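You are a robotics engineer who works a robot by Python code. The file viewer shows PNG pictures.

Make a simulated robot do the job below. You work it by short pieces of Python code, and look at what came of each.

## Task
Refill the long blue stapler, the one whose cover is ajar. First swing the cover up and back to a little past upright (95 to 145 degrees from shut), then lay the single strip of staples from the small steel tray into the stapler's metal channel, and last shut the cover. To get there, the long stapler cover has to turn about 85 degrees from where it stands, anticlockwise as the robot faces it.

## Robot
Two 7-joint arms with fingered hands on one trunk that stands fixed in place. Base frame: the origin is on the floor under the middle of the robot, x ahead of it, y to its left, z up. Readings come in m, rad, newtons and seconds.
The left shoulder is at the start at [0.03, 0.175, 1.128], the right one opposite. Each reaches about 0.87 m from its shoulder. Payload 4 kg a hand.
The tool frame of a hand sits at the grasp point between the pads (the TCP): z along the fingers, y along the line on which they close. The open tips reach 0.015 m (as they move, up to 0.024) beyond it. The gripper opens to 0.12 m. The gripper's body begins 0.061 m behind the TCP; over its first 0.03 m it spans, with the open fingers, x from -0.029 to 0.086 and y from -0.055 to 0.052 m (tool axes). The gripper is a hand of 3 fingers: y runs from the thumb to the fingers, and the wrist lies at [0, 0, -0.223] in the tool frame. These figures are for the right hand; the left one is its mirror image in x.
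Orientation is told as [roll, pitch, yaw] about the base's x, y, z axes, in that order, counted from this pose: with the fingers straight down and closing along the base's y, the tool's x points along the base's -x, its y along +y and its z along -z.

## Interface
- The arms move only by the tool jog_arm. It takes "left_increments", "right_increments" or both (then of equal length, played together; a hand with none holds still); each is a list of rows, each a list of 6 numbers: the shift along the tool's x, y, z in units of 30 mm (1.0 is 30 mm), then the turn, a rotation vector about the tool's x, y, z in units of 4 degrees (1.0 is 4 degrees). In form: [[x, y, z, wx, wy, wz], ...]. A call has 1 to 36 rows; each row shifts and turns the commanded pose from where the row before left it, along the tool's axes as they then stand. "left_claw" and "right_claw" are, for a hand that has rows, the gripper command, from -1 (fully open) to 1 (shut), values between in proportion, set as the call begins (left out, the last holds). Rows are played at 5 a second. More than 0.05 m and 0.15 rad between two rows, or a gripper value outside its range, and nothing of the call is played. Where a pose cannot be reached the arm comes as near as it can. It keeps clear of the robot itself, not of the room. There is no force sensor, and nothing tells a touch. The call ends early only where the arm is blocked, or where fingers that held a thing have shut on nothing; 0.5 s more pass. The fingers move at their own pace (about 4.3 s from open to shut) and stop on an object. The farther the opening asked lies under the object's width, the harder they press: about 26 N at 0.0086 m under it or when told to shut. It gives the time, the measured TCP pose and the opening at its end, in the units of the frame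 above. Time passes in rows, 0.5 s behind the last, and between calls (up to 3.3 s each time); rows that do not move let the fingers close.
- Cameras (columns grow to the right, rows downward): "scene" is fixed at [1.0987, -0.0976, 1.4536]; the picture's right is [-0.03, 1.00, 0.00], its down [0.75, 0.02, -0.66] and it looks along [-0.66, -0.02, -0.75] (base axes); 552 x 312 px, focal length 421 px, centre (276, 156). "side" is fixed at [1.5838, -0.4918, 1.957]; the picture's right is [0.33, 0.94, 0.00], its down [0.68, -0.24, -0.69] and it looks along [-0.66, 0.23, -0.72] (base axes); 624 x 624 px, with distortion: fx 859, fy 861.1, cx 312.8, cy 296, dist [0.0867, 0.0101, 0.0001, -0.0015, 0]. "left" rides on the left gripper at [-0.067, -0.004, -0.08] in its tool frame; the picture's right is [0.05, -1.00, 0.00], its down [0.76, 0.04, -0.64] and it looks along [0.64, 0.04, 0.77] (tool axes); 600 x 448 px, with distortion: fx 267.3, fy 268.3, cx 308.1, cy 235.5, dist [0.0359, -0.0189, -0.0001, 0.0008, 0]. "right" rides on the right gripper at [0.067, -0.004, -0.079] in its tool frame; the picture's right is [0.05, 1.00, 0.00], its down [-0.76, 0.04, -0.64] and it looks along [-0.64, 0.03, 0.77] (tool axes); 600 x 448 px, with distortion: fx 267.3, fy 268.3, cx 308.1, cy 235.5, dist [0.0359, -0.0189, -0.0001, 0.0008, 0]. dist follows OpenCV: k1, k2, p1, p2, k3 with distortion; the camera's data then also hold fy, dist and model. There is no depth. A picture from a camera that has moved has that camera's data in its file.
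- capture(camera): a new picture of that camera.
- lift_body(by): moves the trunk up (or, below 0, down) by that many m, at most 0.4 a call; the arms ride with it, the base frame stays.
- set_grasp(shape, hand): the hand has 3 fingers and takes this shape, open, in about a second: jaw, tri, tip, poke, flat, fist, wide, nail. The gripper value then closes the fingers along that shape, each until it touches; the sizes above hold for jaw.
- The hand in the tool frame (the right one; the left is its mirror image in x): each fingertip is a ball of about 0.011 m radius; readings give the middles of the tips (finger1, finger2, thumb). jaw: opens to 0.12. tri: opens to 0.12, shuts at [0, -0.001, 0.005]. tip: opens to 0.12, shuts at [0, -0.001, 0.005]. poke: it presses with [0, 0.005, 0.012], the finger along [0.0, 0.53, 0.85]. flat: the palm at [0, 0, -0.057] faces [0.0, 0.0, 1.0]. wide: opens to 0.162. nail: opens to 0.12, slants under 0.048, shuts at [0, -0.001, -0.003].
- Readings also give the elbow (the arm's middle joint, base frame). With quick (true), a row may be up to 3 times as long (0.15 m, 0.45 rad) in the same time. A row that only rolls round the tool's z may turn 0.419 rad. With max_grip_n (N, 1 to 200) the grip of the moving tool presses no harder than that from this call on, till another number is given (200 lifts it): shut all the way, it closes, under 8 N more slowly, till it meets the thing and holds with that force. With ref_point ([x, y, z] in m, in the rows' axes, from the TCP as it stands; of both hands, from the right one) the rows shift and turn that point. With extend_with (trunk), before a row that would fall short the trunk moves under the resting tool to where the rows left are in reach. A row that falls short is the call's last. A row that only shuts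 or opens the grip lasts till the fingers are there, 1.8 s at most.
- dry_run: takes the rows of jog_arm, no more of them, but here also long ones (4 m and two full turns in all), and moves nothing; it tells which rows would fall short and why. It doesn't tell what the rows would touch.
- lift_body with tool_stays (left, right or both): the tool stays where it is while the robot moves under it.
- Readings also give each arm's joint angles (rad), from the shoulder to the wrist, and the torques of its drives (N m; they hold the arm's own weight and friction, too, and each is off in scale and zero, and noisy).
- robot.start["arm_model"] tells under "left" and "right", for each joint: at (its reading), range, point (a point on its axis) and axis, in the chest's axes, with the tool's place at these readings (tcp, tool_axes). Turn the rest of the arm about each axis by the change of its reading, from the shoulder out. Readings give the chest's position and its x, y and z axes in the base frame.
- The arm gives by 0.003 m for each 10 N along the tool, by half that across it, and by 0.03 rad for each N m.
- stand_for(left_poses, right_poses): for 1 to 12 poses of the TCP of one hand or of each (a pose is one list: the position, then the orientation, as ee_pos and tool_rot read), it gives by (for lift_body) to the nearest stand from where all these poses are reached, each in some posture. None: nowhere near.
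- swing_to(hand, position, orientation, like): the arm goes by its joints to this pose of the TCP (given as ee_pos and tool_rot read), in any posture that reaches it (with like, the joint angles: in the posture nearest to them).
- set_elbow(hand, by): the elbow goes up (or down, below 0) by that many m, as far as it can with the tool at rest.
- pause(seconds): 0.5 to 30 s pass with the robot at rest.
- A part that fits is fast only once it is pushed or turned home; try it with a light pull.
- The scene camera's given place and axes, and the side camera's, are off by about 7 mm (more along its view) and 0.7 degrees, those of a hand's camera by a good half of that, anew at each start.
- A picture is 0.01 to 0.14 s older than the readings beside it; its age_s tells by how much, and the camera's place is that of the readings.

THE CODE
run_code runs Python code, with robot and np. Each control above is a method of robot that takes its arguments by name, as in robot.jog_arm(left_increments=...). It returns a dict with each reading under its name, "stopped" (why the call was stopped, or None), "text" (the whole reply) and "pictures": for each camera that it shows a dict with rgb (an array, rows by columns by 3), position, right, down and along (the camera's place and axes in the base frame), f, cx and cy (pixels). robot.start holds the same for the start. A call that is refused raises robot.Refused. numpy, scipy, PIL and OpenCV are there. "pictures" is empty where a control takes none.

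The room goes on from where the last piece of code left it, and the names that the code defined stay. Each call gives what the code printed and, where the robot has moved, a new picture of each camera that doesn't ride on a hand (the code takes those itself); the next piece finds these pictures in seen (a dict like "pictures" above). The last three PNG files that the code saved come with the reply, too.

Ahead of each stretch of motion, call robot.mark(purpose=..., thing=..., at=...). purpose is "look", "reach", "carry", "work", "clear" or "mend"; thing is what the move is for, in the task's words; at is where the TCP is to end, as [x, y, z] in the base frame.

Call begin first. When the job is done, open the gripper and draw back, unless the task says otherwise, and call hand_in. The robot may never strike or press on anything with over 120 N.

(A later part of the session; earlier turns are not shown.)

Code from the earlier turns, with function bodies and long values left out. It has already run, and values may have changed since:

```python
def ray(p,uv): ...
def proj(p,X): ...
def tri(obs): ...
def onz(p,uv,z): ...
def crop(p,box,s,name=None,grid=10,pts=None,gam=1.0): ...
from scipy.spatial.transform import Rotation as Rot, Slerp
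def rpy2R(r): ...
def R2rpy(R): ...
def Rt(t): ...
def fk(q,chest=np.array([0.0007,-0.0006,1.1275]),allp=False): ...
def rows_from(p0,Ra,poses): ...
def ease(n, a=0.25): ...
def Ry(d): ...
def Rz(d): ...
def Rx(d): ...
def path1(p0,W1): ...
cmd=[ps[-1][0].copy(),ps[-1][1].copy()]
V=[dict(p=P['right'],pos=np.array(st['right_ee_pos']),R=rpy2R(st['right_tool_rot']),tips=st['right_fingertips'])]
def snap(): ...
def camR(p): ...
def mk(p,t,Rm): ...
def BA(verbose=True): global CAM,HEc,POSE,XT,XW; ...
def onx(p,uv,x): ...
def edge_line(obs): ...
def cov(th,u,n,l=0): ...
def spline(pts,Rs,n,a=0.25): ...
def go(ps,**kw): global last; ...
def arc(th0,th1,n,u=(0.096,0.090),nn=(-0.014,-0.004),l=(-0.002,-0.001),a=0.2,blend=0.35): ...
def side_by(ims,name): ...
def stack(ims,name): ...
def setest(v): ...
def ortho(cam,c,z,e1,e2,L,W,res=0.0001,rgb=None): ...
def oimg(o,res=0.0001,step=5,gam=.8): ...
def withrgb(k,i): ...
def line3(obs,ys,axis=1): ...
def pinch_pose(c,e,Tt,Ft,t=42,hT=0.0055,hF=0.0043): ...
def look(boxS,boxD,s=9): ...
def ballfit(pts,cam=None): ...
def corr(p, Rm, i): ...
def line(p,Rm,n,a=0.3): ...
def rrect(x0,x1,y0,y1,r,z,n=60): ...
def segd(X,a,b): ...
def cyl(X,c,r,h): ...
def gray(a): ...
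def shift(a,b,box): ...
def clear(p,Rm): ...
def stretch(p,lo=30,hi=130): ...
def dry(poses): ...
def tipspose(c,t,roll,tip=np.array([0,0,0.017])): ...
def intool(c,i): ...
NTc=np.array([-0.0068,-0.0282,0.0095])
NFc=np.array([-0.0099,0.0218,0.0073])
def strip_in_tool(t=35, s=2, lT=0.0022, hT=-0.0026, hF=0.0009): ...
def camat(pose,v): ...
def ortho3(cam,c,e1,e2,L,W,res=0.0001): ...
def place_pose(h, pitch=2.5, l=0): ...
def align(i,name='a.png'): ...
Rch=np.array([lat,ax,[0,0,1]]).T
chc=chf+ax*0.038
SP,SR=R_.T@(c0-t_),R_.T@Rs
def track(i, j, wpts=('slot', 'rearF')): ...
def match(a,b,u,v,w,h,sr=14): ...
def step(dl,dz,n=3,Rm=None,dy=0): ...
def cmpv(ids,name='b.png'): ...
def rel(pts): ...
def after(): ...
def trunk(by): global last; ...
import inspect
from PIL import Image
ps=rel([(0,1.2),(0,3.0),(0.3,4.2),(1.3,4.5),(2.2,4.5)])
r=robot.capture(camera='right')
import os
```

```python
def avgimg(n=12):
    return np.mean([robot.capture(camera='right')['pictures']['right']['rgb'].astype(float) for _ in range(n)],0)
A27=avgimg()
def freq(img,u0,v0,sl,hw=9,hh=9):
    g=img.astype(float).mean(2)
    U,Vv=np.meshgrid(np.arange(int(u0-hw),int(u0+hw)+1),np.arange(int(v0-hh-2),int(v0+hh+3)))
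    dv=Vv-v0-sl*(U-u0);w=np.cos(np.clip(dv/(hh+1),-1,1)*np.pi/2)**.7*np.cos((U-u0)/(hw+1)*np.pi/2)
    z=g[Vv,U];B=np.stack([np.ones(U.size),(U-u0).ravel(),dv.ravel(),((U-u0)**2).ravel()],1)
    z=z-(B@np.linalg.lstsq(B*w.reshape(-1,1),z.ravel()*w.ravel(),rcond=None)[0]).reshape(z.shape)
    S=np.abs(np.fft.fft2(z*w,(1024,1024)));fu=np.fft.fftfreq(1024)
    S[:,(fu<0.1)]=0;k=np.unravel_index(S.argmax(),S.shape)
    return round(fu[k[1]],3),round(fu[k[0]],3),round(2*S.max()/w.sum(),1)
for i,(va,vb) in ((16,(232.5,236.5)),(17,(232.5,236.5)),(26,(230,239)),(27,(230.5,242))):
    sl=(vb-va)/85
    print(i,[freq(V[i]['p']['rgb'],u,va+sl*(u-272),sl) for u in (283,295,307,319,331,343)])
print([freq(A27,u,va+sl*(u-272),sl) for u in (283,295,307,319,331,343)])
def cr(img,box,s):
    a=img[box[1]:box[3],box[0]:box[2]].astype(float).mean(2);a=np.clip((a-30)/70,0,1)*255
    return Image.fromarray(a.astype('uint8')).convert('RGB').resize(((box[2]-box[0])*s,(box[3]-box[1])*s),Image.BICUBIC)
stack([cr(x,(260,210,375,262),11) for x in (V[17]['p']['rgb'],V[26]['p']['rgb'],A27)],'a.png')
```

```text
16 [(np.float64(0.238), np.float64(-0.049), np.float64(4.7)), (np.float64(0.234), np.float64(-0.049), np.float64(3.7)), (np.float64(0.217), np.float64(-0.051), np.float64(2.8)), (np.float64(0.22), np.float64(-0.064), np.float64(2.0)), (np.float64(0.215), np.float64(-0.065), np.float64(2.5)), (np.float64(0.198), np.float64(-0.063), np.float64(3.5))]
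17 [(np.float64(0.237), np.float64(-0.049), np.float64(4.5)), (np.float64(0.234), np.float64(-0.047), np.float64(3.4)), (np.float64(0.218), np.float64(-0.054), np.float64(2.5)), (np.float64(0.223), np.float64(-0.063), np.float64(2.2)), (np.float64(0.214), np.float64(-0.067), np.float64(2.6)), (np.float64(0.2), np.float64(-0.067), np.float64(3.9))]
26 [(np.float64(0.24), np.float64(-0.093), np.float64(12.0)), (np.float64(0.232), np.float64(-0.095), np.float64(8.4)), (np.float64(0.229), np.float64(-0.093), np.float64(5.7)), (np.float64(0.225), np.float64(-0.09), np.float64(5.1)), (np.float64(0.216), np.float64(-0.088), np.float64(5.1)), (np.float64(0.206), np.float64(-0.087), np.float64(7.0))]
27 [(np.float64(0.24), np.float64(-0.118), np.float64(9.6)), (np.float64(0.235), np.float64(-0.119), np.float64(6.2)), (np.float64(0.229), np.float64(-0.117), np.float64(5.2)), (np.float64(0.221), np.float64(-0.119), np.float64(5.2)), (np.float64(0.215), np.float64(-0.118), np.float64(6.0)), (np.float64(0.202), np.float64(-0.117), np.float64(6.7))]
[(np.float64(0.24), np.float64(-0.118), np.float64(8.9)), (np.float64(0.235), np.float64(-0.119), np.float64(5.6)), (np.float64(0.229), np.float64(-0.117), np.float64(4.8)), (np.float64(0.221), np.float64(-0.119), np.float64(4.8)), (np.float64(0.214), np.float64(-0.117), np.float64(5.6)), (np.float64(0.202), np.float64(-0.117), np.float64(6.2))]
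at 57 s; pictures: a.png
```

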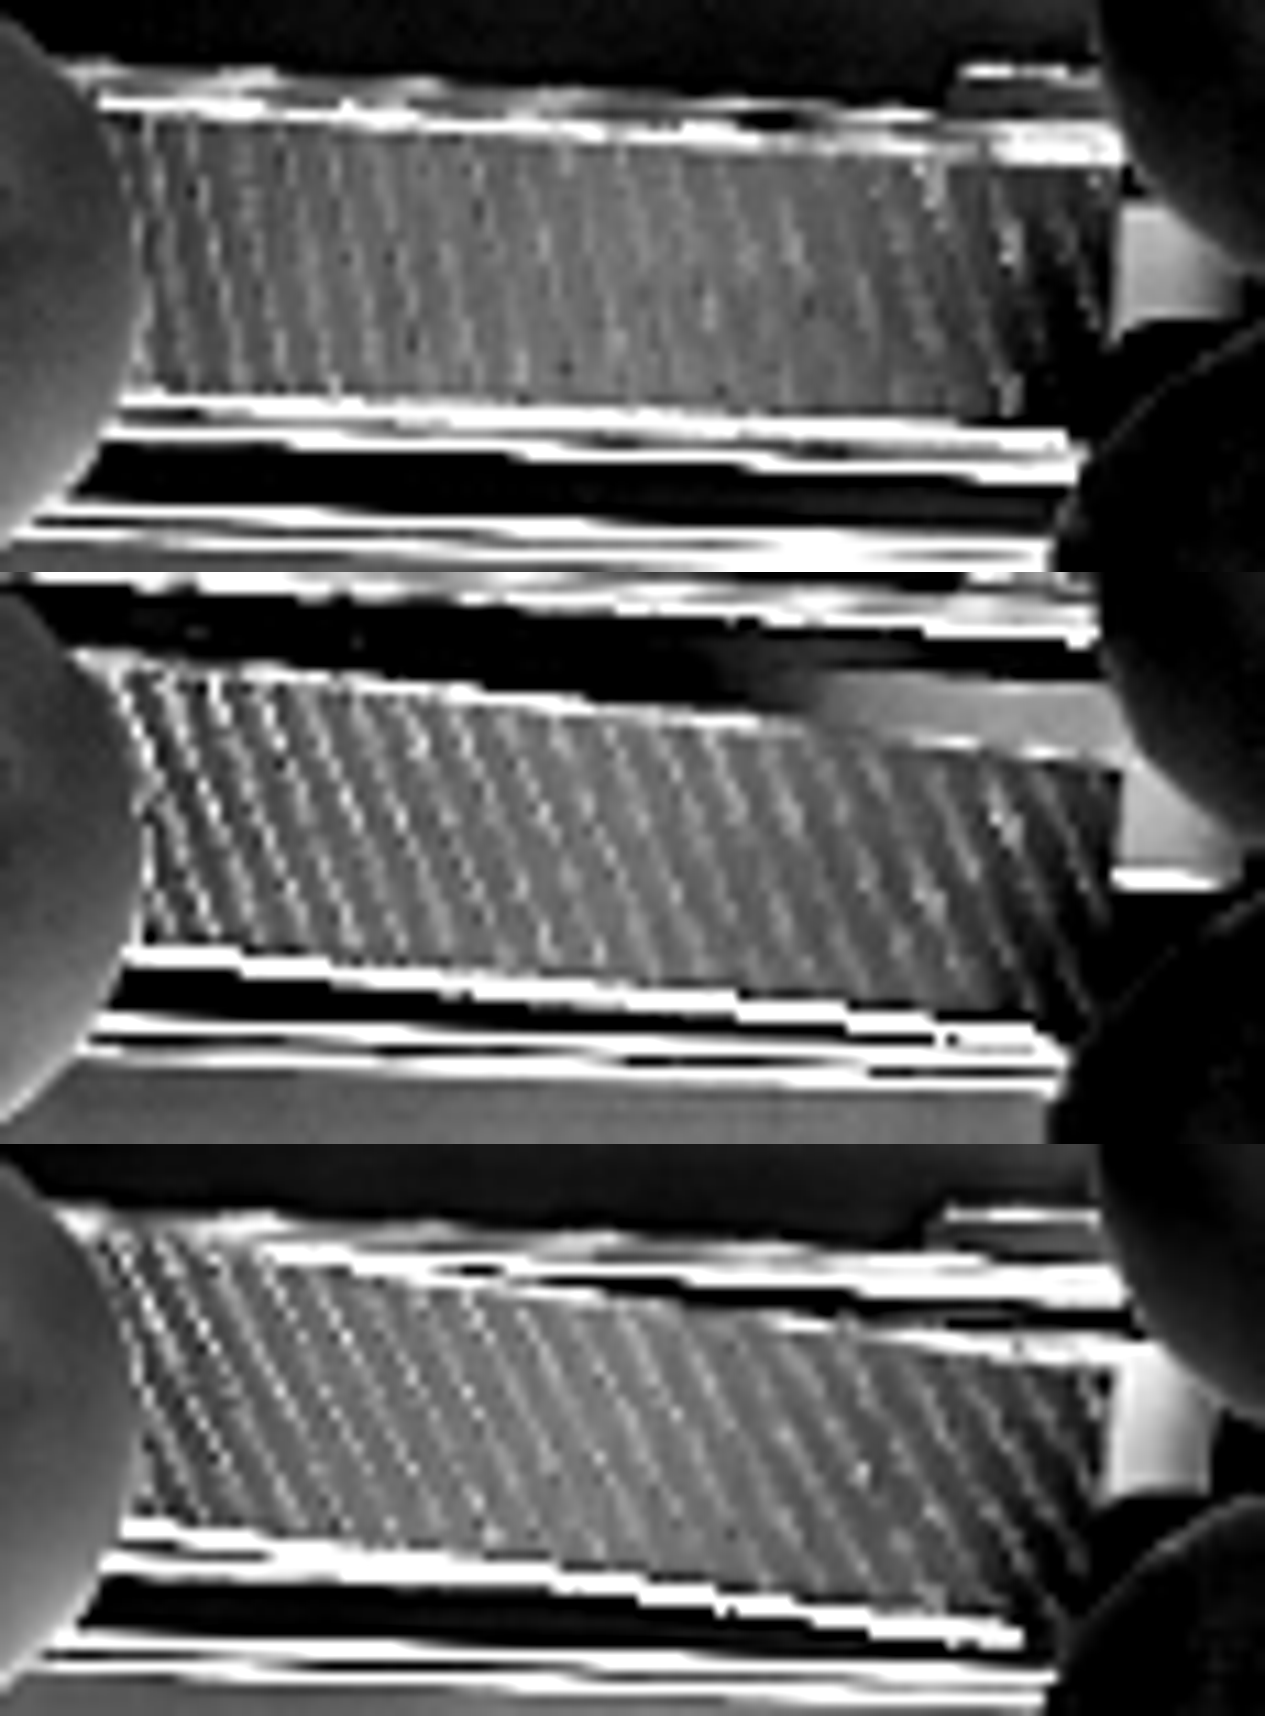

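```python
import cv2
from scipy.optimize import minimize
from scipy.ndimage import gaussian_filter,map_coordinates
print({k:v for k,v in CAM[27].items() if k!='rgb'})
Kc=np.array([[267.3,0,308.1],[0,268.3,235.5],[0,0,1]]);Dc=np.array([0.0359,-0.0189,-0.0001,0.0008,0])
stack([cr(V[i]['p']['rgb'],(260,208,375,262),6) for i in range(18,22)],'t1.png');stack([cr(V[i]['p']['rgb'],(260,208,375,262),6) for i in range(22,26)],'t2.png')
side_by([Image.open('t1.png'),Image.open('t2.png')],'a.png');os.remove('t1.png');os.remove('t2.png')
for i in range(16,28):
    t_,R_=POSE[i];c=t_+R_@SP;print(i,(Rch.T@(c-chc)*1e3).round(2),np.degrees(Rot.from_matrix(Rch.T@R_@SR).as_rotvec()).round(2),'reading',(Rch.T@(V[i]['pos']+V[i]['R']@SP-chc)*1e3).round(2))
```

```text
{'position': array([ 0.79454699, -0.12078408,  0.91922572]), 'right': array([ 0.02088604, -0.99069246,  0.13450734]), 'down': array([-0.99564178, -0.00837958,  0.09288284]), 'along': array([-0.09089121, -0.13586108, -0.98654982]), 'f': 267.3, 'cx': 308.1, 'cy': 235.5, 'fy': 268.3, 'dist': array([ 0.0359, -0.0189, -0.0001,  0.0008,  0.    ]), 'model': 'radial', 'age_s': 0.114}
16 [-0.18 -1.55 13.39] [-2.13  0.01 -0.25] reading [-0.24 -1.88 13.8 ]
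17 [ 1.03 -0.76  7.91] [-2.21 -0.06 -0.25] reading [ 1.03 -1.23  7.5 ]
18 [ 0.67 -1.04  7.38] [-2.18 -0.11 -0.27] reading [ 0.64 -1.03  7.3 ]
19 [-1.15 -1.06  7.81] [-2.18 -0.13 -0.31] reading [-1.35 -1.42  7.3 ]
20 [-3.51 -0.42 10.32] [-2.32 -0.1  -0.3 ] reading [-4.02 -0.14 10.1 ]
21 [-5.87 -0.26 12.16] [-2.25 -0.25 -0.27] reading [-4.9   0.43 12.19]
22 [-4.05 -0.94 11.29] [-2.21  0.05 -0.27] reading [-3.1 -0.9 11.4]
23 [-4.95 -1.29 16.34] [-2.02 -0.17 -0.2 ] reading [-4.94 -1.35 16.7 ]
24 [-5.84 -1.07 14.95] [-2.23 -0.2  -0.33] reading [-6.54 -1.55 14.79]
25 [-6.36 -0.75  8.93] [-2.21 -0.07 -0.32] reading [-6.89 -0.96  8.8 ]
26 [-2.42 -0.99  8.29] [-2.23 -0.03 -0.09] reading [-1.39 -0.73  8.5 ]
27 [ 1.35 -0.33 11.79] [-2.32 -0.08 -0.28] reading [ 1.47  0.29 11.3 ]
at 57 s; pictures: a.png
```

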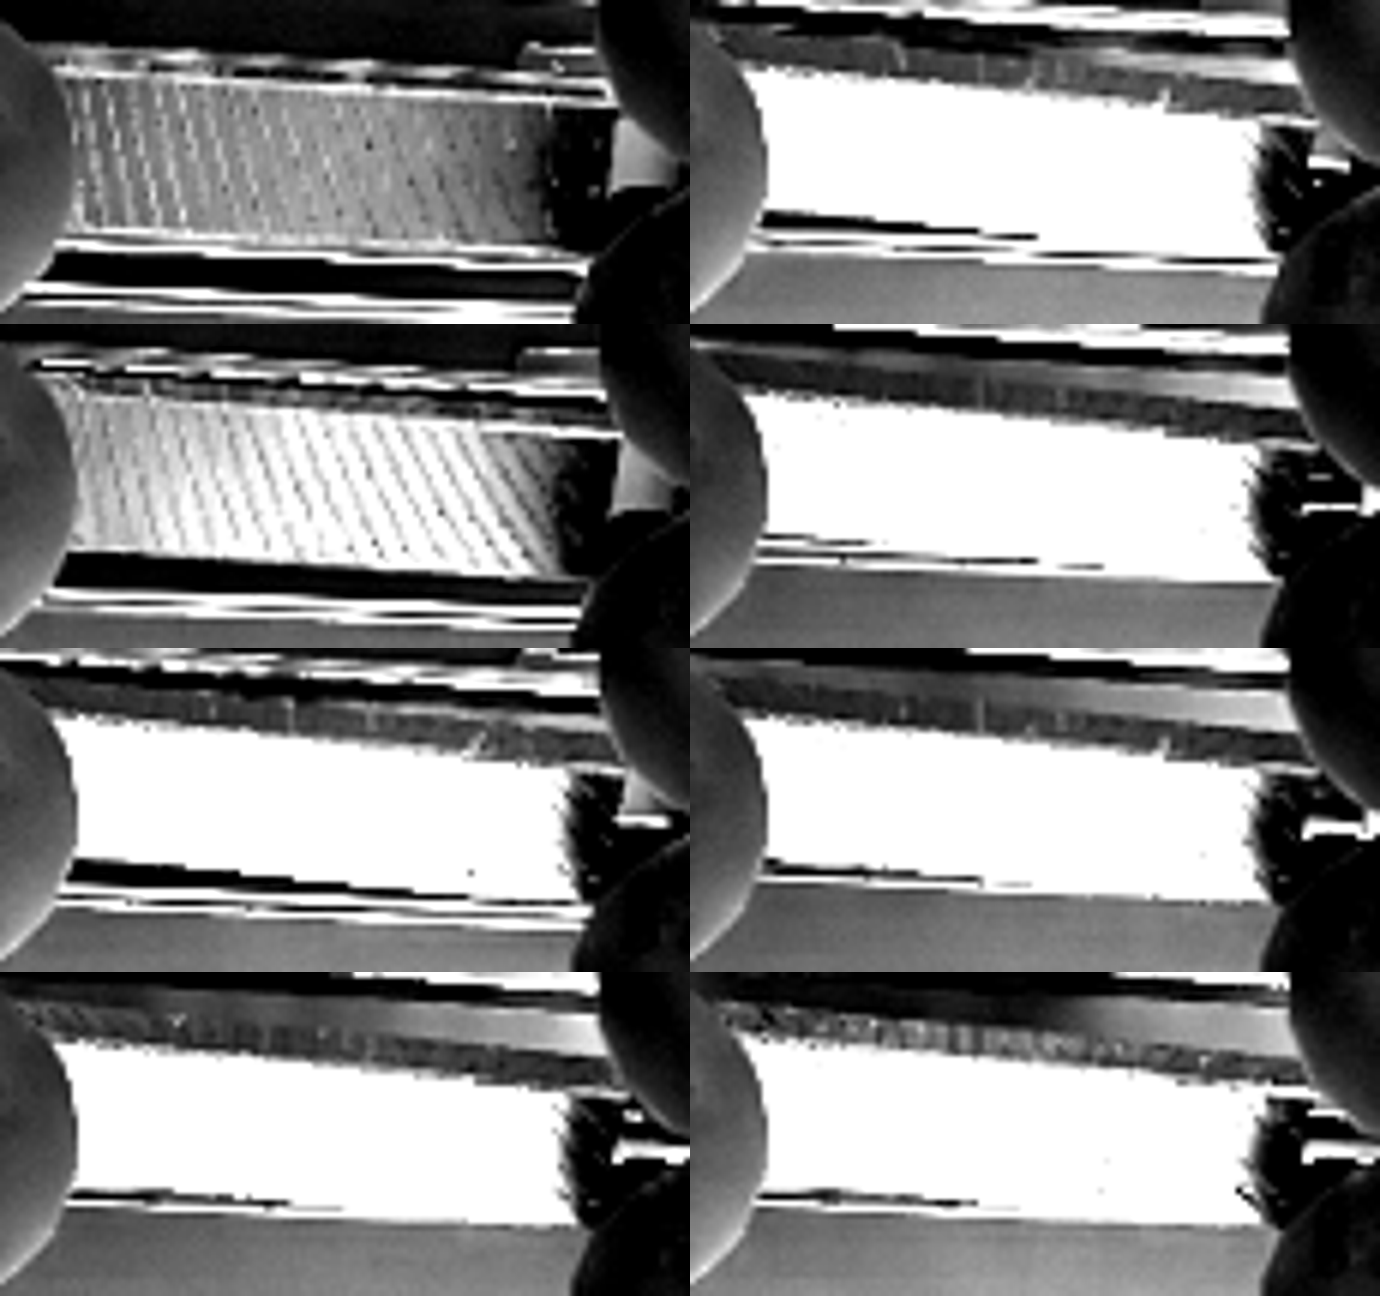

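```python
def cam_in_strip(i):
    t_,R_=POSE[i];cam=CAM[i];c=t_+R_@SP;Rw=R_@SR
    return Rw.T@(cam['position']-c)*1e3, Rw.T@np.array([cam['right'],cam['down'],cam['along']]).T
C0,Q0=cam_in_strip(27);print(C0,Q0)
def prep(img,va,vb,hh=9,u0=275,u1=350):
    g=np.log(img.astype(float).mean(2)+8)
    z=g-gaussian_filter(g,(0,2.5))
    U,W=np.meshgrid(np.arange(u0,u1),np.arange(205,265));m=np.abs(W-(va+(vb-va)/85*(U-272)))<hh
    U,W=U[m],W[m];z=z[W,U];z=np.clip(z,-2*z.std(),2*z.std())
    xy=cv2.undistortPoints(np.stack([U,W],1).astype(float)[:,None],Kc,Dc)[:,0]
    return xy,z
def Rs_(yaw,roll,pitch): return Rz(yaw)@Rx(pitch)@Ry(roll)   # roll>0: far side low ; pitch>0: thumb end high
def coh(d,yaw,roll,pitch,h,fr,p=0.5):
    xy,z=d;ray=np.c_[xy,np.ones(len(xy))]@Q0.T;Rm=Rs_(yaw,roll,pitch);n=Rm[:,2]
    t=((np.array([0,0,h])-C0)@n)/(ray@n);X=C0+ray*t[:,None];s=-X@Rm[:,1]
    return np.abs(np.sum(z*np.exp(2j*np.pi*(fr*xy[:,0]-s/p))))/np.sqrt(len(z)*np.sum(z*z)/2)
d17=prep((V[16]['p']['rgb'].astype(float)+V[17]['p']['rgb'])/2,232.5,236.5)
for p in (0.45,0.5,0.55,0.6):
    best=max(((coh(d17,y,0,0,0,fr,p),y,fr) for fr in np.arange(250,370,1.) for y in (-1,0,1)))
    r=minimize(lambda q:-coh(d17,q[0],q[1],q[2],0,q[3],p),[best[1]+.01,.1,.1,best[2]],method='Powell');print(p,r.x.round(2),r.fun)
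```

```text
[ 10.11539905  12.60202305 123.60824926] [[ 0.06688845 -0.99404758 -0.08599614]
 [-0.99329703 -0.0581981  -0.09986984]
 [ 0.09427057  0.09209985 -0.9912773 ]]
0.45 [  0.62   0.9   -1.62 337.19] -0.6246590407197741
0.5 [ 3.0000e-01  4.9000e-01 -1.1600e+00  3.0954e+02] -0.6246686032173229
0.55 [ 1.0000e-02 -4.0000e-02 -6.2000e-01  2.8696e+02] -0.6245794857749541
0.6 [ -0.31  -0.38  -0.34 268.03] -0.6246636407763025
at 57 s; pictures: none, as the robot has not moved
```

```python
PG,FR=0.55,286.96
def mfit(img,va,vb,hh=9,rolls=np.arange(-36,20,6),yaws=np.arange(-7,3,1.5)):
    d=prep(img,va,vb,hh)
    best=max((coh(d,y,r,b,h,FR,PG),y,r,b,h) for y in yaws for r in rolls for b in (-5,-2,1) for h in np.arange(-2,2.1,1))
    r=minimize(lambda q:-coh(d,*q,FR,PG),np.array(best[1:])+.01,method='Powell');return r.x,-r.fun
MF={}
for i,(va,vb,hh) in {16:(232.5,236.5,9),17:(232.5,236.5,9),18:(233,236.5,9),19:(232,239,9),20:(231,239.5,9),21:(231,239.5,9),22:(231,239.5,9),23:(231,239.5,9),24:(231,239.5,9),25:(231,239.5,9),26:(230,239,9),27:(230.5,242,9)}.items():
    x,c=mfit(V[i]['p']['rgb'],va,vb,hh);MF[i]=x;print(i,x.round(2),round(c,2))
print(mfit(A27,230.5,242,10))
print(Rz(10).round(2),Rx(10).round(2),Ry(10).round(2))
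```

```text
16 [-0.01  0.23 -0.72 -0.04] 0.61
17 [ 0.01 -0.36 -0.67  0.  ] 0.62
18 [  0.13 -11.14   0.4   -0.29] 0.53
19 [ -1.15 -14.67  -1.81   0.22] 0.8
20 [ -2.3  -27.06  -2.45   0.69] 0.83
21 [ -2.24 -27.14  -2.37   0.7 ] 0.83
22 [ -2.26 -27.07  -2.41   0.68] 0.83
23 [ -2.27 -27.17  -2.4    0.69] 0.84
24 [ -2.26 -27.21  -2.39   0.7 ] 0.84
25 [ -2.3  -24.7   -2.28   0.64] 0.88
26 [-2.9   7.77 -1.7  -0.11] 0.75
27 [-4.65  6.17 -1.05 -0.54] 0.75
(array([-4.72030918,  6.65329837, -1.15094359, -0.57134631]), np.float64(0.7445255059214737))
[[ 0.98 -0.17  0.  ]
 [ 0.17  0.98  0.  ]
 [ 0.    0.    1.  ]] [[ 1.    0.    0.  ]
 [ 0.    0.98 -0.17]
 [ 0.    0.17  0.98]] [[ 0.98  0.    0.17]
 [ 0.    1.    0.  ]
 [-0.17  0.    0.98]]
at 57 s; pictures: none, as the robot has not moved
```

```python
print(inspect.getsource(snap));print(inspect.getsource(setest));print(NTc,NFc,SP,SR)
print('NT in strip',SR.T@(NTc-SP)*1e3,'NF',SR.T@(NFc-SP)*1e3)
for k in range(3):print(SR.T@(np.array(V[27]['tips'][k])-SP)*1e3)
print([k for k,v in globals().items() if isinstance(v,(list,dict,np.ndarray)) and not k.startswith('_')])
stack([crop(V[i]['p'],(210,175,410,295),6,gam=.6,grid=10) for i in (12,13)],'a.png')
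pl=robot.capture(camera='left')['pictures']['left'];Image.fromarray(pl['rgb']).save('b.png')
```

```text
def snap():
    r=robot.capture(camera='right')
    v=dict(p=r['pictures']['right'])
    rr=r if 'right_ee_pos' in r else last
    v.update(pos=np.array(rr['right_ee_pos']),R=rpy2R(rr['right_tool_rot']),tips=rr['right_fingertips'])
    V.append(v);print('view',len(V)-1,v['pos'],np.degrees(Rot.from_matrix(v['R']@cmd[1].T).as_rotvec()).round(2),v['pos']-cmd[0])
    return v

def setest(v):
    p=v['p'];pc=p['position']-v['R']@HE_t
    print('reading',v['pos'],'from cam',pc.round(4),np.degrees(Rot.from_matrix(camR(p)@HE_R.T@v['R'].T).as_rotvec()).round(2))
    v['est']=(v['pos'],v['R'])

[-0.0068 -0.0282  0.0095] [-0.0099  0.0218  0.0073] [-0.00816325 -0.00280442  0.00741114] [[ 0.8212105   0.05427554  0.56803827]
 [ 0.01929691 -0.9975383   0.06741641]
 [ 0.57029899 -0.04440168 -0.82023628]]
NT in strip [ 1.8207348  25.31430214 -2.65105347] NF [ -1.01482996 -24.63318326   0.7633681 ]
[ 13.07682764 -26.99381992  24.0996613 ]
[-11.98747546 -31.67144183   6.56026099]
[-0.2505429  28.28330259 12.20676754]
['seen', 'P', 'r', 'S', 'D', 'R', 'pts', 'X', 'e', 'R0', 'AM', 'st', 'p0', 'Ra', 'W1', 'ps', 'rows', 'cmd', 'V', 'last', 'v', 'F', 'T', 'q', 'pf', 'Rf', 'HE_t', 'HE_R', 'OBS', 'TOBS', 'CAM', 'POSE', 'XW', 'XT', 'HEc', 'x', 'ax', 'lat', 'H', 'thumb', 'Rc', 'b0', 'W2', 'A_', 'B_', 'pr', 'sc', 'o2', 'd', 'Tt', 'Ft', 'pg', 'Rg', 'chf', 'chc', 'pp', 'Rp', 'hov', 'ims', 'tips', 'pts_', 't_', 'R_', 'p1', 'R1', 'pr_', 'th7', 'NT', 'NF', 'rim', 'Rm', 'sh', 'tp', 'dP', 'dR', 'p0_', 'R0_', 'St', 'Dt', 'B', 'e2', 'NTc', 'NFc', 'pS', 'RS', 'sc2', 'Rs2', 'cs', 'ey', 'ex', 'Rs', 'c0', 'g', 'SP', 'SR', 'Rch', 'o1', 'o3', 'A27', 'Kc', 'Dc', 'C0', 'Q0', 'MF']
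at 57 s; pictures: a.png, b.png
```

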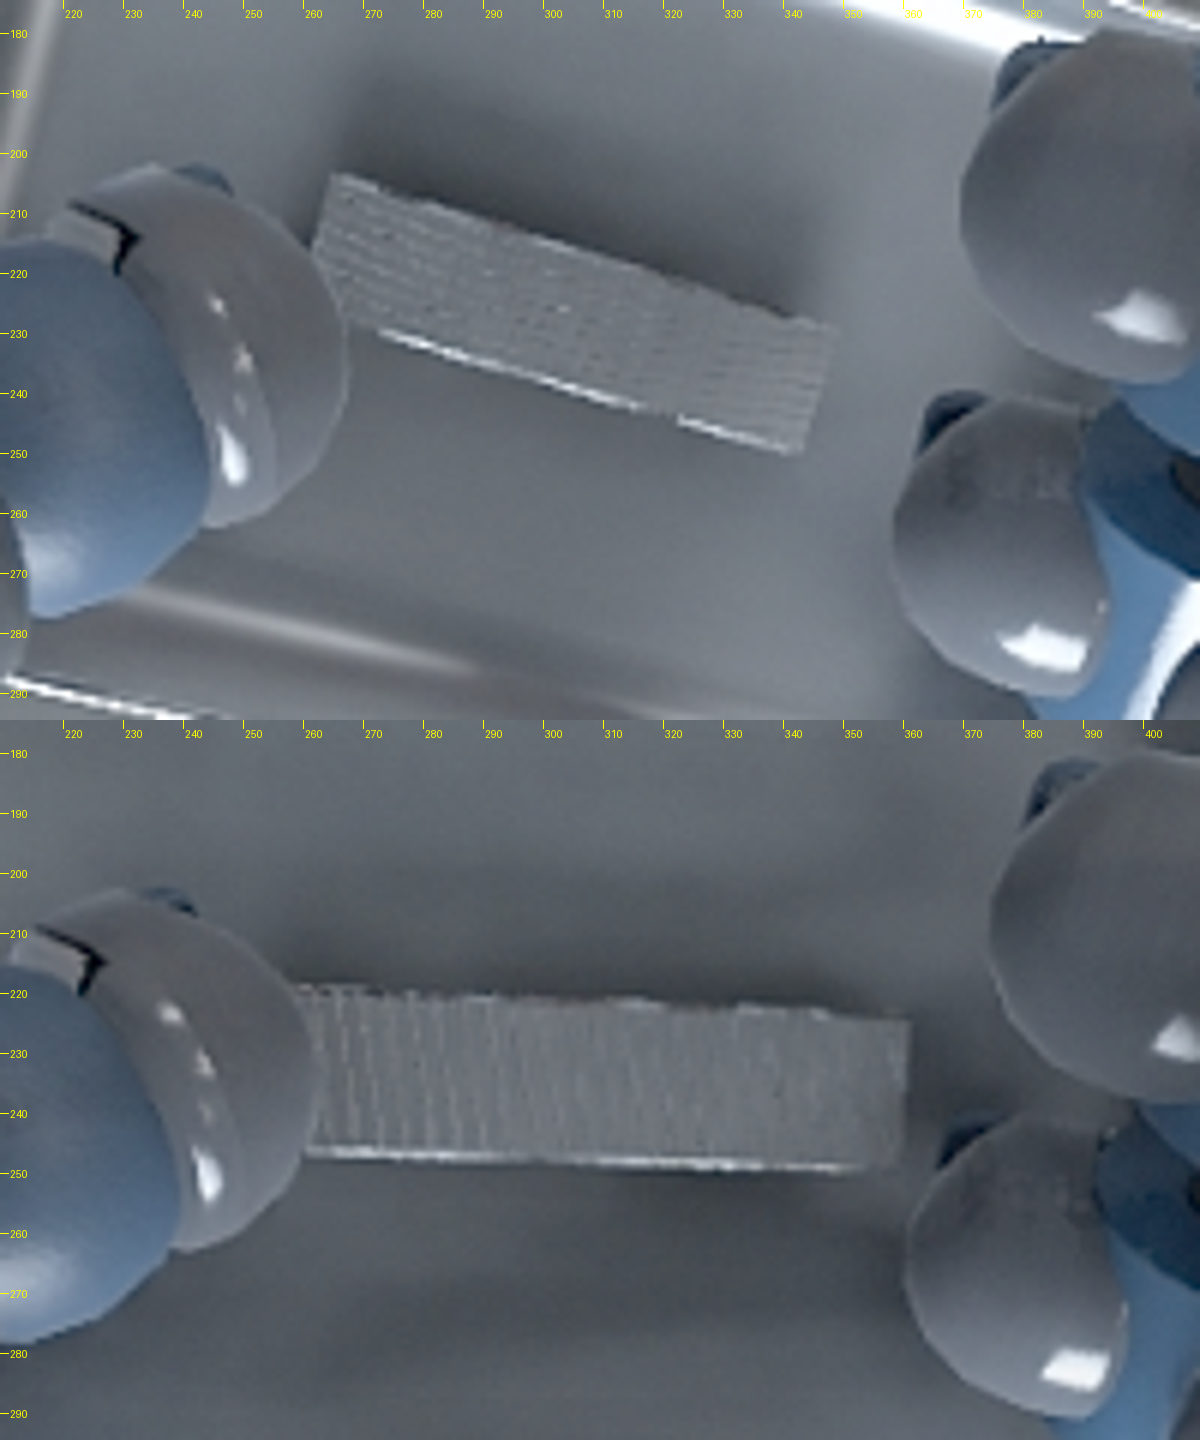

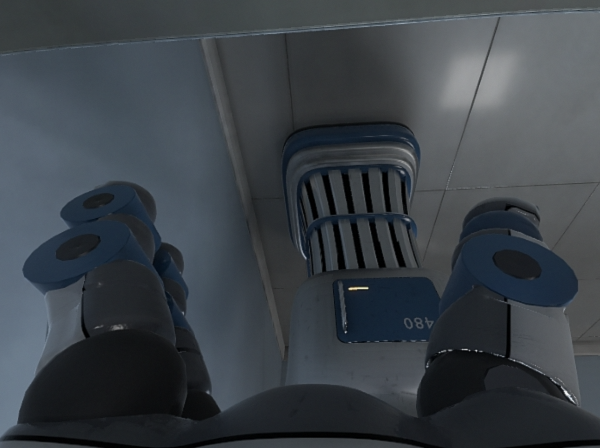

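```python
def sframe(i,m,l0=0):
    t_,R_=POSE[i];Rw=R_@SR;Rm=Rs_(*m[:3]);c=t_+R_@SP+Rw@(np.array([0,0,m[3]])+Rm[:,0]*l0)*1e-3
    return c,Rw@Rm
MF[27]=np.array([-4.70,6.5,-1.12,-0.56])
ims=[]
for i,img,l0 in ((16,None,0),(26,None,0),(27,A27,0),(23,None,0)):
    c,Rw=sframe(i,MF[i],l0);cam=dict(CAM[i])
    if img is not None:cam['rgb']=img.astype('uint8')
    o=ortho3(cam,c,-Rw[:,1],-Rw[:,0],0.064,0.02,0.00005)
    im=Image.fromarray((255*(o/255.)**.7).astype('uint8'))
    from PIL import ImageDraw
    dr=ImageDraw.Draw(im)
    for k in range(-9,10):
        for x in (0,400,800,1200):dr.line([x,200-k*20,x+10,200-k*20],fill='yellow');dr.text((x+12,195-k*20),str(k),fill='yellow')
    ims.append(im)
    for x0,x1 in ((-14,-6),(-6,2),(2,10),(10,18)):
        pr=o[:,640+x0*20:640+x1*20,0].astype(float).mean(1);g=np.gradient(pr);y=(200-np.arange(400))*.05
        m1=(y>4.5)&(y<7);m2=(y<-5)&(y>-8.5)
        print(i,x0,'far edge',y[m1][g[m1].argmax()].round(2),'near peak',y[m2][pr[m2].argmax()].round(2),'near edge',y[m2][g[m2].argmin()].round(2))
stack(ims,'a.png')
```

```text
16 -14 far edge 6.4 near peak -6.25 near edge -6.6
16 -6 far edge 6.4 near peak -6.15 near edge -6.55
16 2 far edge 6.55 near peak -6.05 near edge -6.4
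16 10 far edge 6.65 near peak -5.95 near edge -6.35
26 -14 far edge 6.2 near peak -6.35 near edge -6.7
26 -6 far edge 6.3 near peak -6.2 near edge -6.6
26 2 far edge 6.4 near peak -6.05 near edge -6.4
26 10 far edge 6.65 near peak -5.95 near edge -6.35
27 -14 far edge 5.75 near peak -7.1 near edge -7.4
27 -6 far edge 6.5 near peak -7.0 near edge -7.5
27 2 far edge 5.8 near peak -6.75 near edge -7.1
27 10 far edge 5.9 near peak -6.65 near edge -7.05
23 -14 far edge 5.55 near peak -5.6 near edge -6.15
23 -6 far edge 5.75 near peak -5.65 near edge -6.55
23 2 far edge 5.9 near peak -5.4 near edge -6.25
23 10 far edge 5.9 near peak -5.4 near edge -5.95
at 57 s; pictures: a.png
```

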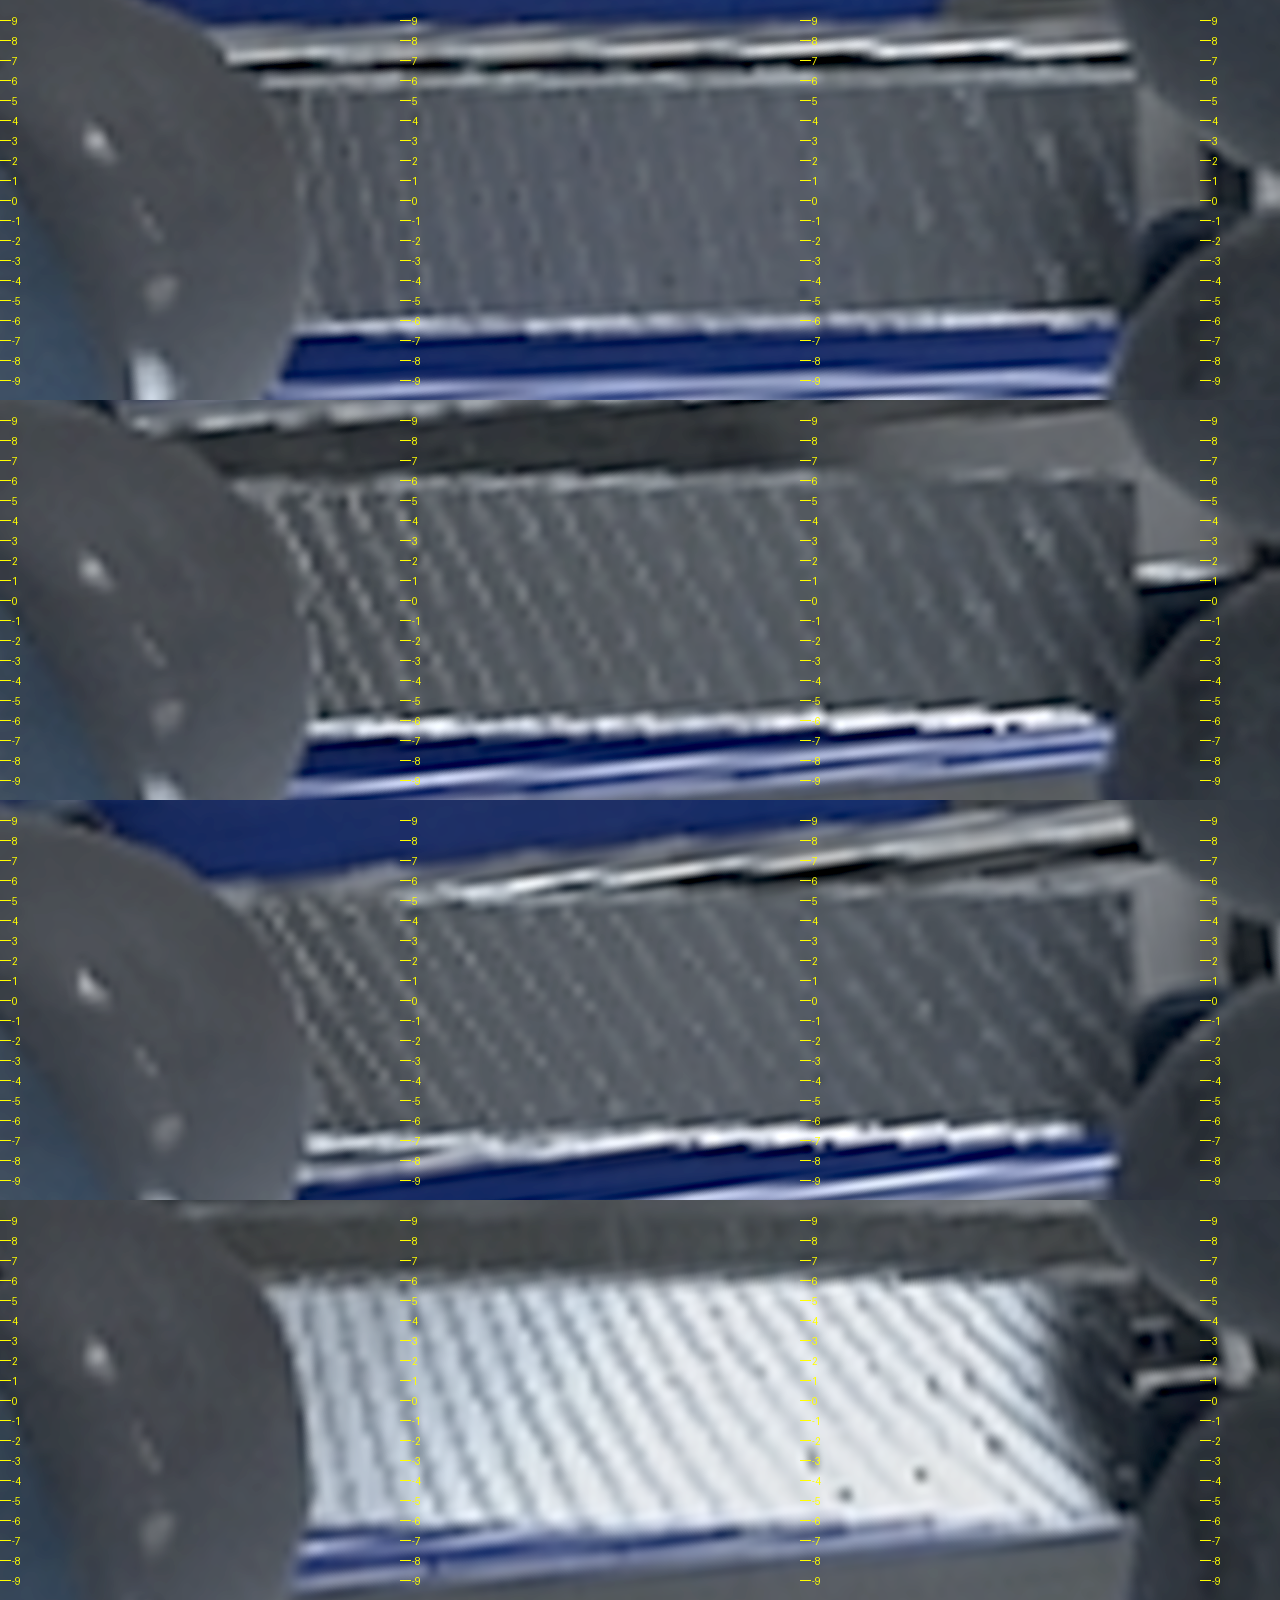

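```python
PG=0.476
best=max(((coh(d17,.45,.7,-1.4,0,fr,PG),fr) for fr in np.arange(300,345,.5)))
r=minimize(lambda q:-coh(d17,q[0],q[1],q[2],0,q[3],PG),[.45,.7,-1.4,best[1]],method='Powell');print(r.x,r.fun);FR=r.x[3]
for i,(va,vb,hh) in {16:(232.5,236.5,9),17:(232.5,236.5,9),18:(233,236.5,9),19:(232,239,9),20:(231,239.5,9),23:(231,239.5,9),25:(231,239.5,9),26:(230,239,9),27:(230.5,242,9)}.items():
    x,c=mfit(V[i]['p']['rgb'] if i!=27 else A27,va,vb,hh);MF[i]=x;print(i,x.round(2),round(c,2))
def feet(t_,R_,m,l0):
    Rw=R_@SR;Rm=Rs_(*m[:3]);c=t_+R_@SP+Rw@(np.array([0,0,m[3]])+Rm[:,0]*l0)*1e-3;Rw=Rw@Rm
    return {k:(Rch.T@(c+Rw@np.array(v)*1e-3-chc)*1e3).round(2).tolist() for k,v in dict(farT=(6.4,25,-6),nearT=(-6.4,25,-6),farF=(6.4,-25,-6),nearF=(-6.4,-25,-6)).items()}
for i in (17,18,19,20,25,26,27):print(i,feet(*POSE[i],MF[i],-0.8 if i==27 else 0))
```

```text
[  0.46761242   0.61676003  -1.44204906 322.05707273] -0.6246423481355863
16 [ 0.46  0.92 -1.38 -0.  ] 0.61
17 [ 0.47  0.32 -1.37  0.03] 0.62
18 [ 0.42 -9.17 -0.43 -0.24] 0.53
19 [ -0.69 -12.21  -2.45   0.27] 0.8
20 [ -1.83 -23.47  -3.12   0.72] 0.83
23 [ -1.81 -23.55  -3.08   0.72] 0.84
25 [ -1.8  -21.37  -2.94   0.67] 0.88
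26 [-1.98  7.34 -2.17  0.02] 0.75
27 [-3.53  6.08 -1.63 -0.32] 0.75
17 {'farT': [7.31, 23.84, 0.36], 'nearT': [-5.49, 23.79, 0.42], 'farF': [7.5, -26.06, 3.49], 'nearF': [-5.3, -26.11, 3.55]}
18 {'farT': [7.89, 23.72, 1.12], 'nearT': [-4.74, 23.6, -0.94], 'farF': [8.02, -26.22, 3.4], 'nearF': [-4.61, -26.35, 1.34]}
19 {'farT': [6.81, 23.37, 1.59], 'nearT': [-5.69, 23.36, -1.15], 'farF': [5.94, -26.46, 5.62], 'nearF': [-6.57, -26.46, 2.89]}
20 {'farT': [5.68, 23.89, 5.76], 'nearT': [-6.06, 23.85, 0.65], 'farF': [3.81, -25.85, 10.49], 'nearF': [-7.92, -25.89, 5.38]}
25 {'farT': [2.7, 23.57, 4.13], 'nearT': [-9.21, 23.59, -0.54], 'farF': [0.85, -26.2, 8.62], 'nearF': [-11.06, -26.18, 3.95]}
26 {'farT': [4.05, 23.2, -0.34], 'nearT': [-8.63, 23.78, 1.26], 'farF': [2.25, -26.62, 3.49], 'nearF': [-10.43, -26.04, 5.1]}
27 {'farT': [7.94, 23.76, 3.24], 'nearT': [-4.76, 24.7, 4.54], 'farF': [4.61, -26.01, 6.67], 'nearF': [-8.09, -25.07, 7.97]}
at 57 s; pictures: none, as the robot has not moved
```

```python
def pose_for(m,l0,roll,pitch,foot,yaw=0):
    # tool pose that puts the far foot's thumb-end corner at foot (mm, channel frame)
    Rm=Rs_(*m[:3]);Rt_=Rch@Rs_(yaw,roll,pitch)@(SR@Rm).T
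    ft=SP+SR@(np.array([0,0,m[3]])+Rm@np.array([6.4+l0,25,-6]))*1e-3
    return chc+Rch@np.array(foot)*1e-3-Rt_@ft,Rt_
def hand_pts(t_,R_):
    return {k:(Rch.T@(t_+R_@(SP+SR@np.array(v)*1e-3)-chc)*1e3).round(1).tolist() for k,v in dict(nail2=(-9.7,-25,-5.3),ball2=(-12,-31.7,6.6),nailT=(1.8,25.3,-2.65),ballT=(-.25,28.3,12.2)).items()}
m27=MF[27].copy();m27[0]=-3.65
c,Rw=sframe(27,m27,-0.8);cam=dict(CAM[27]);cam['rgb']=A27.astype('uint8');o=ortho3(cam,c,-Rw[:,1],-Rw[:,0],0.064,0.02,0.00005)
for x0,x1 in ((-14,-6),(-6,2),(2,10),(10,18)):
    pr=o[:,640+x0*20:640+x1*20,0].astype(float).mean(1);g=np.gradient(pr);y=(200-np.arange(400))*.05;m1=(y>4.5)&(y<7);m2=(y<-5)&(y>-8.5)
    print(x0,'far edge',y[m1][g[m1].argmax()].round(2),'near peak',y[m2][pr[m2].argmax()].round(2),'near edge',y[m2][g[m2].argmin()].round(2))
E1=pose_for(m27,-0.8,10.5,-7.5,(5.3,24,-0.8));E2=pose_for(m27,-0.8,3,-7.5,(6.5,24,-4.3))
for E in (E1,E2):
    print(E[0].round(4),'lean',np.degrees(np.arctan2(E[1][0,2],-E[1][2,2])).round(1),feet(*E,m27,-0.8),hand_pts(*E), 'wrist dist',np.linalg.norm(E[0]-0.223*E[1][:,2]-[0.0316,-0.175,1.0224]))
print('now',np.linalg.norm(cmd[0]-0.223*cmd[1][:,2]-[0.0316,-0.175,1.0224]))
print(dry([E1,E2]))
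for rl in (12,13,14,15):print(rl,dry([pose_for(m27,-0.8,rl,-7.5,(5.3,24,-0.8))]))
```

```text
-14 far edge 6.7 near peak -6.1 near edge -6.35
-6 far edge 6.2 near peak -6.2 near edge -6.65
2 far edge 6.5 near peak -6.05 near edge -6.4
10 far edge 6.45 near peak -6.05 near edge -6.45
[ 0.7868 -0.1383  0.8049] lean 30.4 {'farT': [5.3, 24.0, -0.8], 'nearT': [-7.29, 24.3, 1.51], 'farF': [5.3, -25.57, 5.73], 'nearF': [-7.29, -25.27, 8.04]} {'nail2': [-7.6, -25.7, 7.6], 'ball2': [-8.6, -31.3, 20.3], 'nailT': [0.9, 25.1, 4.4], 'ballT': [-0.1, 29.5, 19.0]} wrist dist 0.6467974044797693
[ 0.7857 -0.1383  0.8011] lean 37.9 {'farT': [6.5, 24.0, -4.3], 'nearT': [-6.28, 24.09, -3.64], 'farF': [6.5, -25.57, 2.23], 'nearF': [-6.28, -25.48, 2.89]} {'nail2': [-6.5, -26.0, 2.4], 'ball2': [-9.0, -31.6, 14.8], 'nailT': [1.5, 25.0, 0.3], 'ballT': [-1.5, 29.4, 14.6]} wrist dist 0.6227017801534858
now 0.6324188749926243
every row is in reach
12 right hand would fall short: row 1 (row 1: the arm is stretched; short by 0.001 m and 0.052 rad; no clear posture reaches the last pose from here; it does with the tool turned by [0.017, -0.524, 0.087] rad about the base axes; with extend_with the robot looks for a place from which the rows are in reach)
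13 right hand would fall short: row 1 (row 1: the arm is stretched; short by 0.002 m and 0.07 rad; no clear posture reaches the last pose from here; it does with the tool turned by [0.017, -0.524, 0.087] rad about the base axes; with extend_with the robot looks for a place from which the rows are in reach)
14 right hand would fall short: row 1 (row 1: the arm is stretched; short by 0.002 m and 0.087 rad; no clear posture reaches the last pose from here; it does with the tool turned by [0.017, -0.524, 0.087] rad about the base axes; with extend_with the robot looks for a place from which the rows are in reach)
15 right hand would fall short: row 1 (row 1: the arm is stretched; short by 0.003 m and 0.105 rad; no clear posture reaches the last pose from here; it does with the tool turned by [0.017, -0.524, 0.087] rad about the base axes; with extend_with the robot looks for a place from which the rows are in reach)
at 57 s; pictures: scene, side
```

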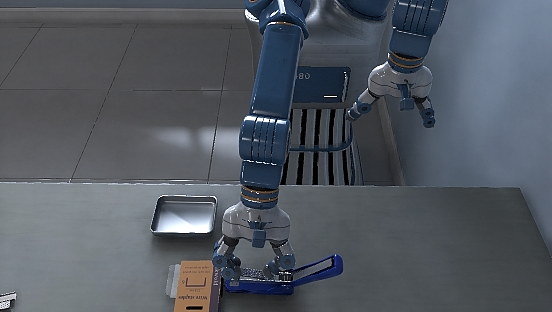

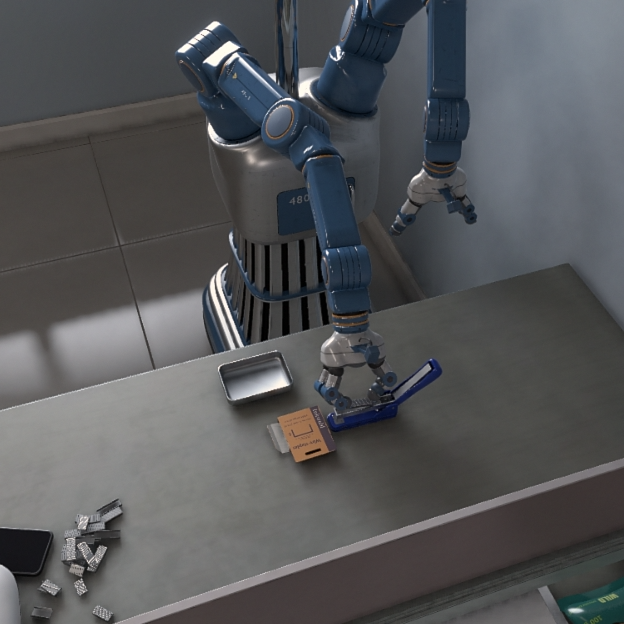

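```python
def path(keys,m,l0):
    return [pose_for(m,l0,k[0],k[1],k[2:5],k[5]) for k in keys]
f0=feet(cmd[0],cmd[1],m27,-0.8)['farT']
e0=Rot.from_matrix(Rch.T@cmd[1]@SR@Rs_(*m27[:3])).as_euler('ZXY',degrees=True);print(f0,e0)
k0=np.array([e0[2],e0[1],*f0,e0[0]]);k1=np.array([8.3,-7.5,5.2,24,3.0,0.25])
keys=[k0+(k1-k0)*s for s in ease(6,0.3)]+[np.array([8.3,-7.5,l,24,z,0.25]) for l,z in ((5.2,2.3),(5.25,1.3),(5.3,0.3),(5.4,-0.5),(5.45,-0.9))]
ps=path(keys,m27,-0.8);print(dry(ps))
robot.mark(purpose='carry',thing='strip of staples',at=[float(x) for x in ps[-1][0]])
go(ps)
look((200,210,315,305),(300,345,415,440))
j=len(V)-1;print(mfit(V[j]['p']['rgb'],230.5,242,9))
```

```text
[8.29, 24.13, 2.89] [-3.67015491 -4.12446691  5.91593143]
every row is in reach
stopped None t 59.2 cmd [ 0.7864 -0.1383  0.8047] err [-0.0016  0.0002  0.0002] [-0.05 -0.2   0.07] w 0.0347 [[0.0148, 0.026, -0.0037], [-0.016, 0.029, -0.0034], [0.0001, -0.0302, -0.004]] [-0.286, 1.562, -1.171, 0.475, 0.757, 0.778, 1.435] [-8.48, -20.13, -2.12, -4.18, -0.12, -0.64, 0.04] [0.0015, 0.0002, 1.0224]
view 28 [ 0.7848 -0.1381  0.8049] [-0.05 -0.2   0.07] [-0.00161334  0.00020702  0.00018607]
reading [ 0.7848 -0.1381  0.8049] from cam [ 0.7849 -0.1392  0.8043] [-0.09 -0.08 -0.  ]
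(array([-2.51494249,  7.25042979, -1.38127266, -0.3039495 ]), np.float64(0.7975174376669422))
at 59 s; pictures: scene, side, a.png, b.png, c.png
```

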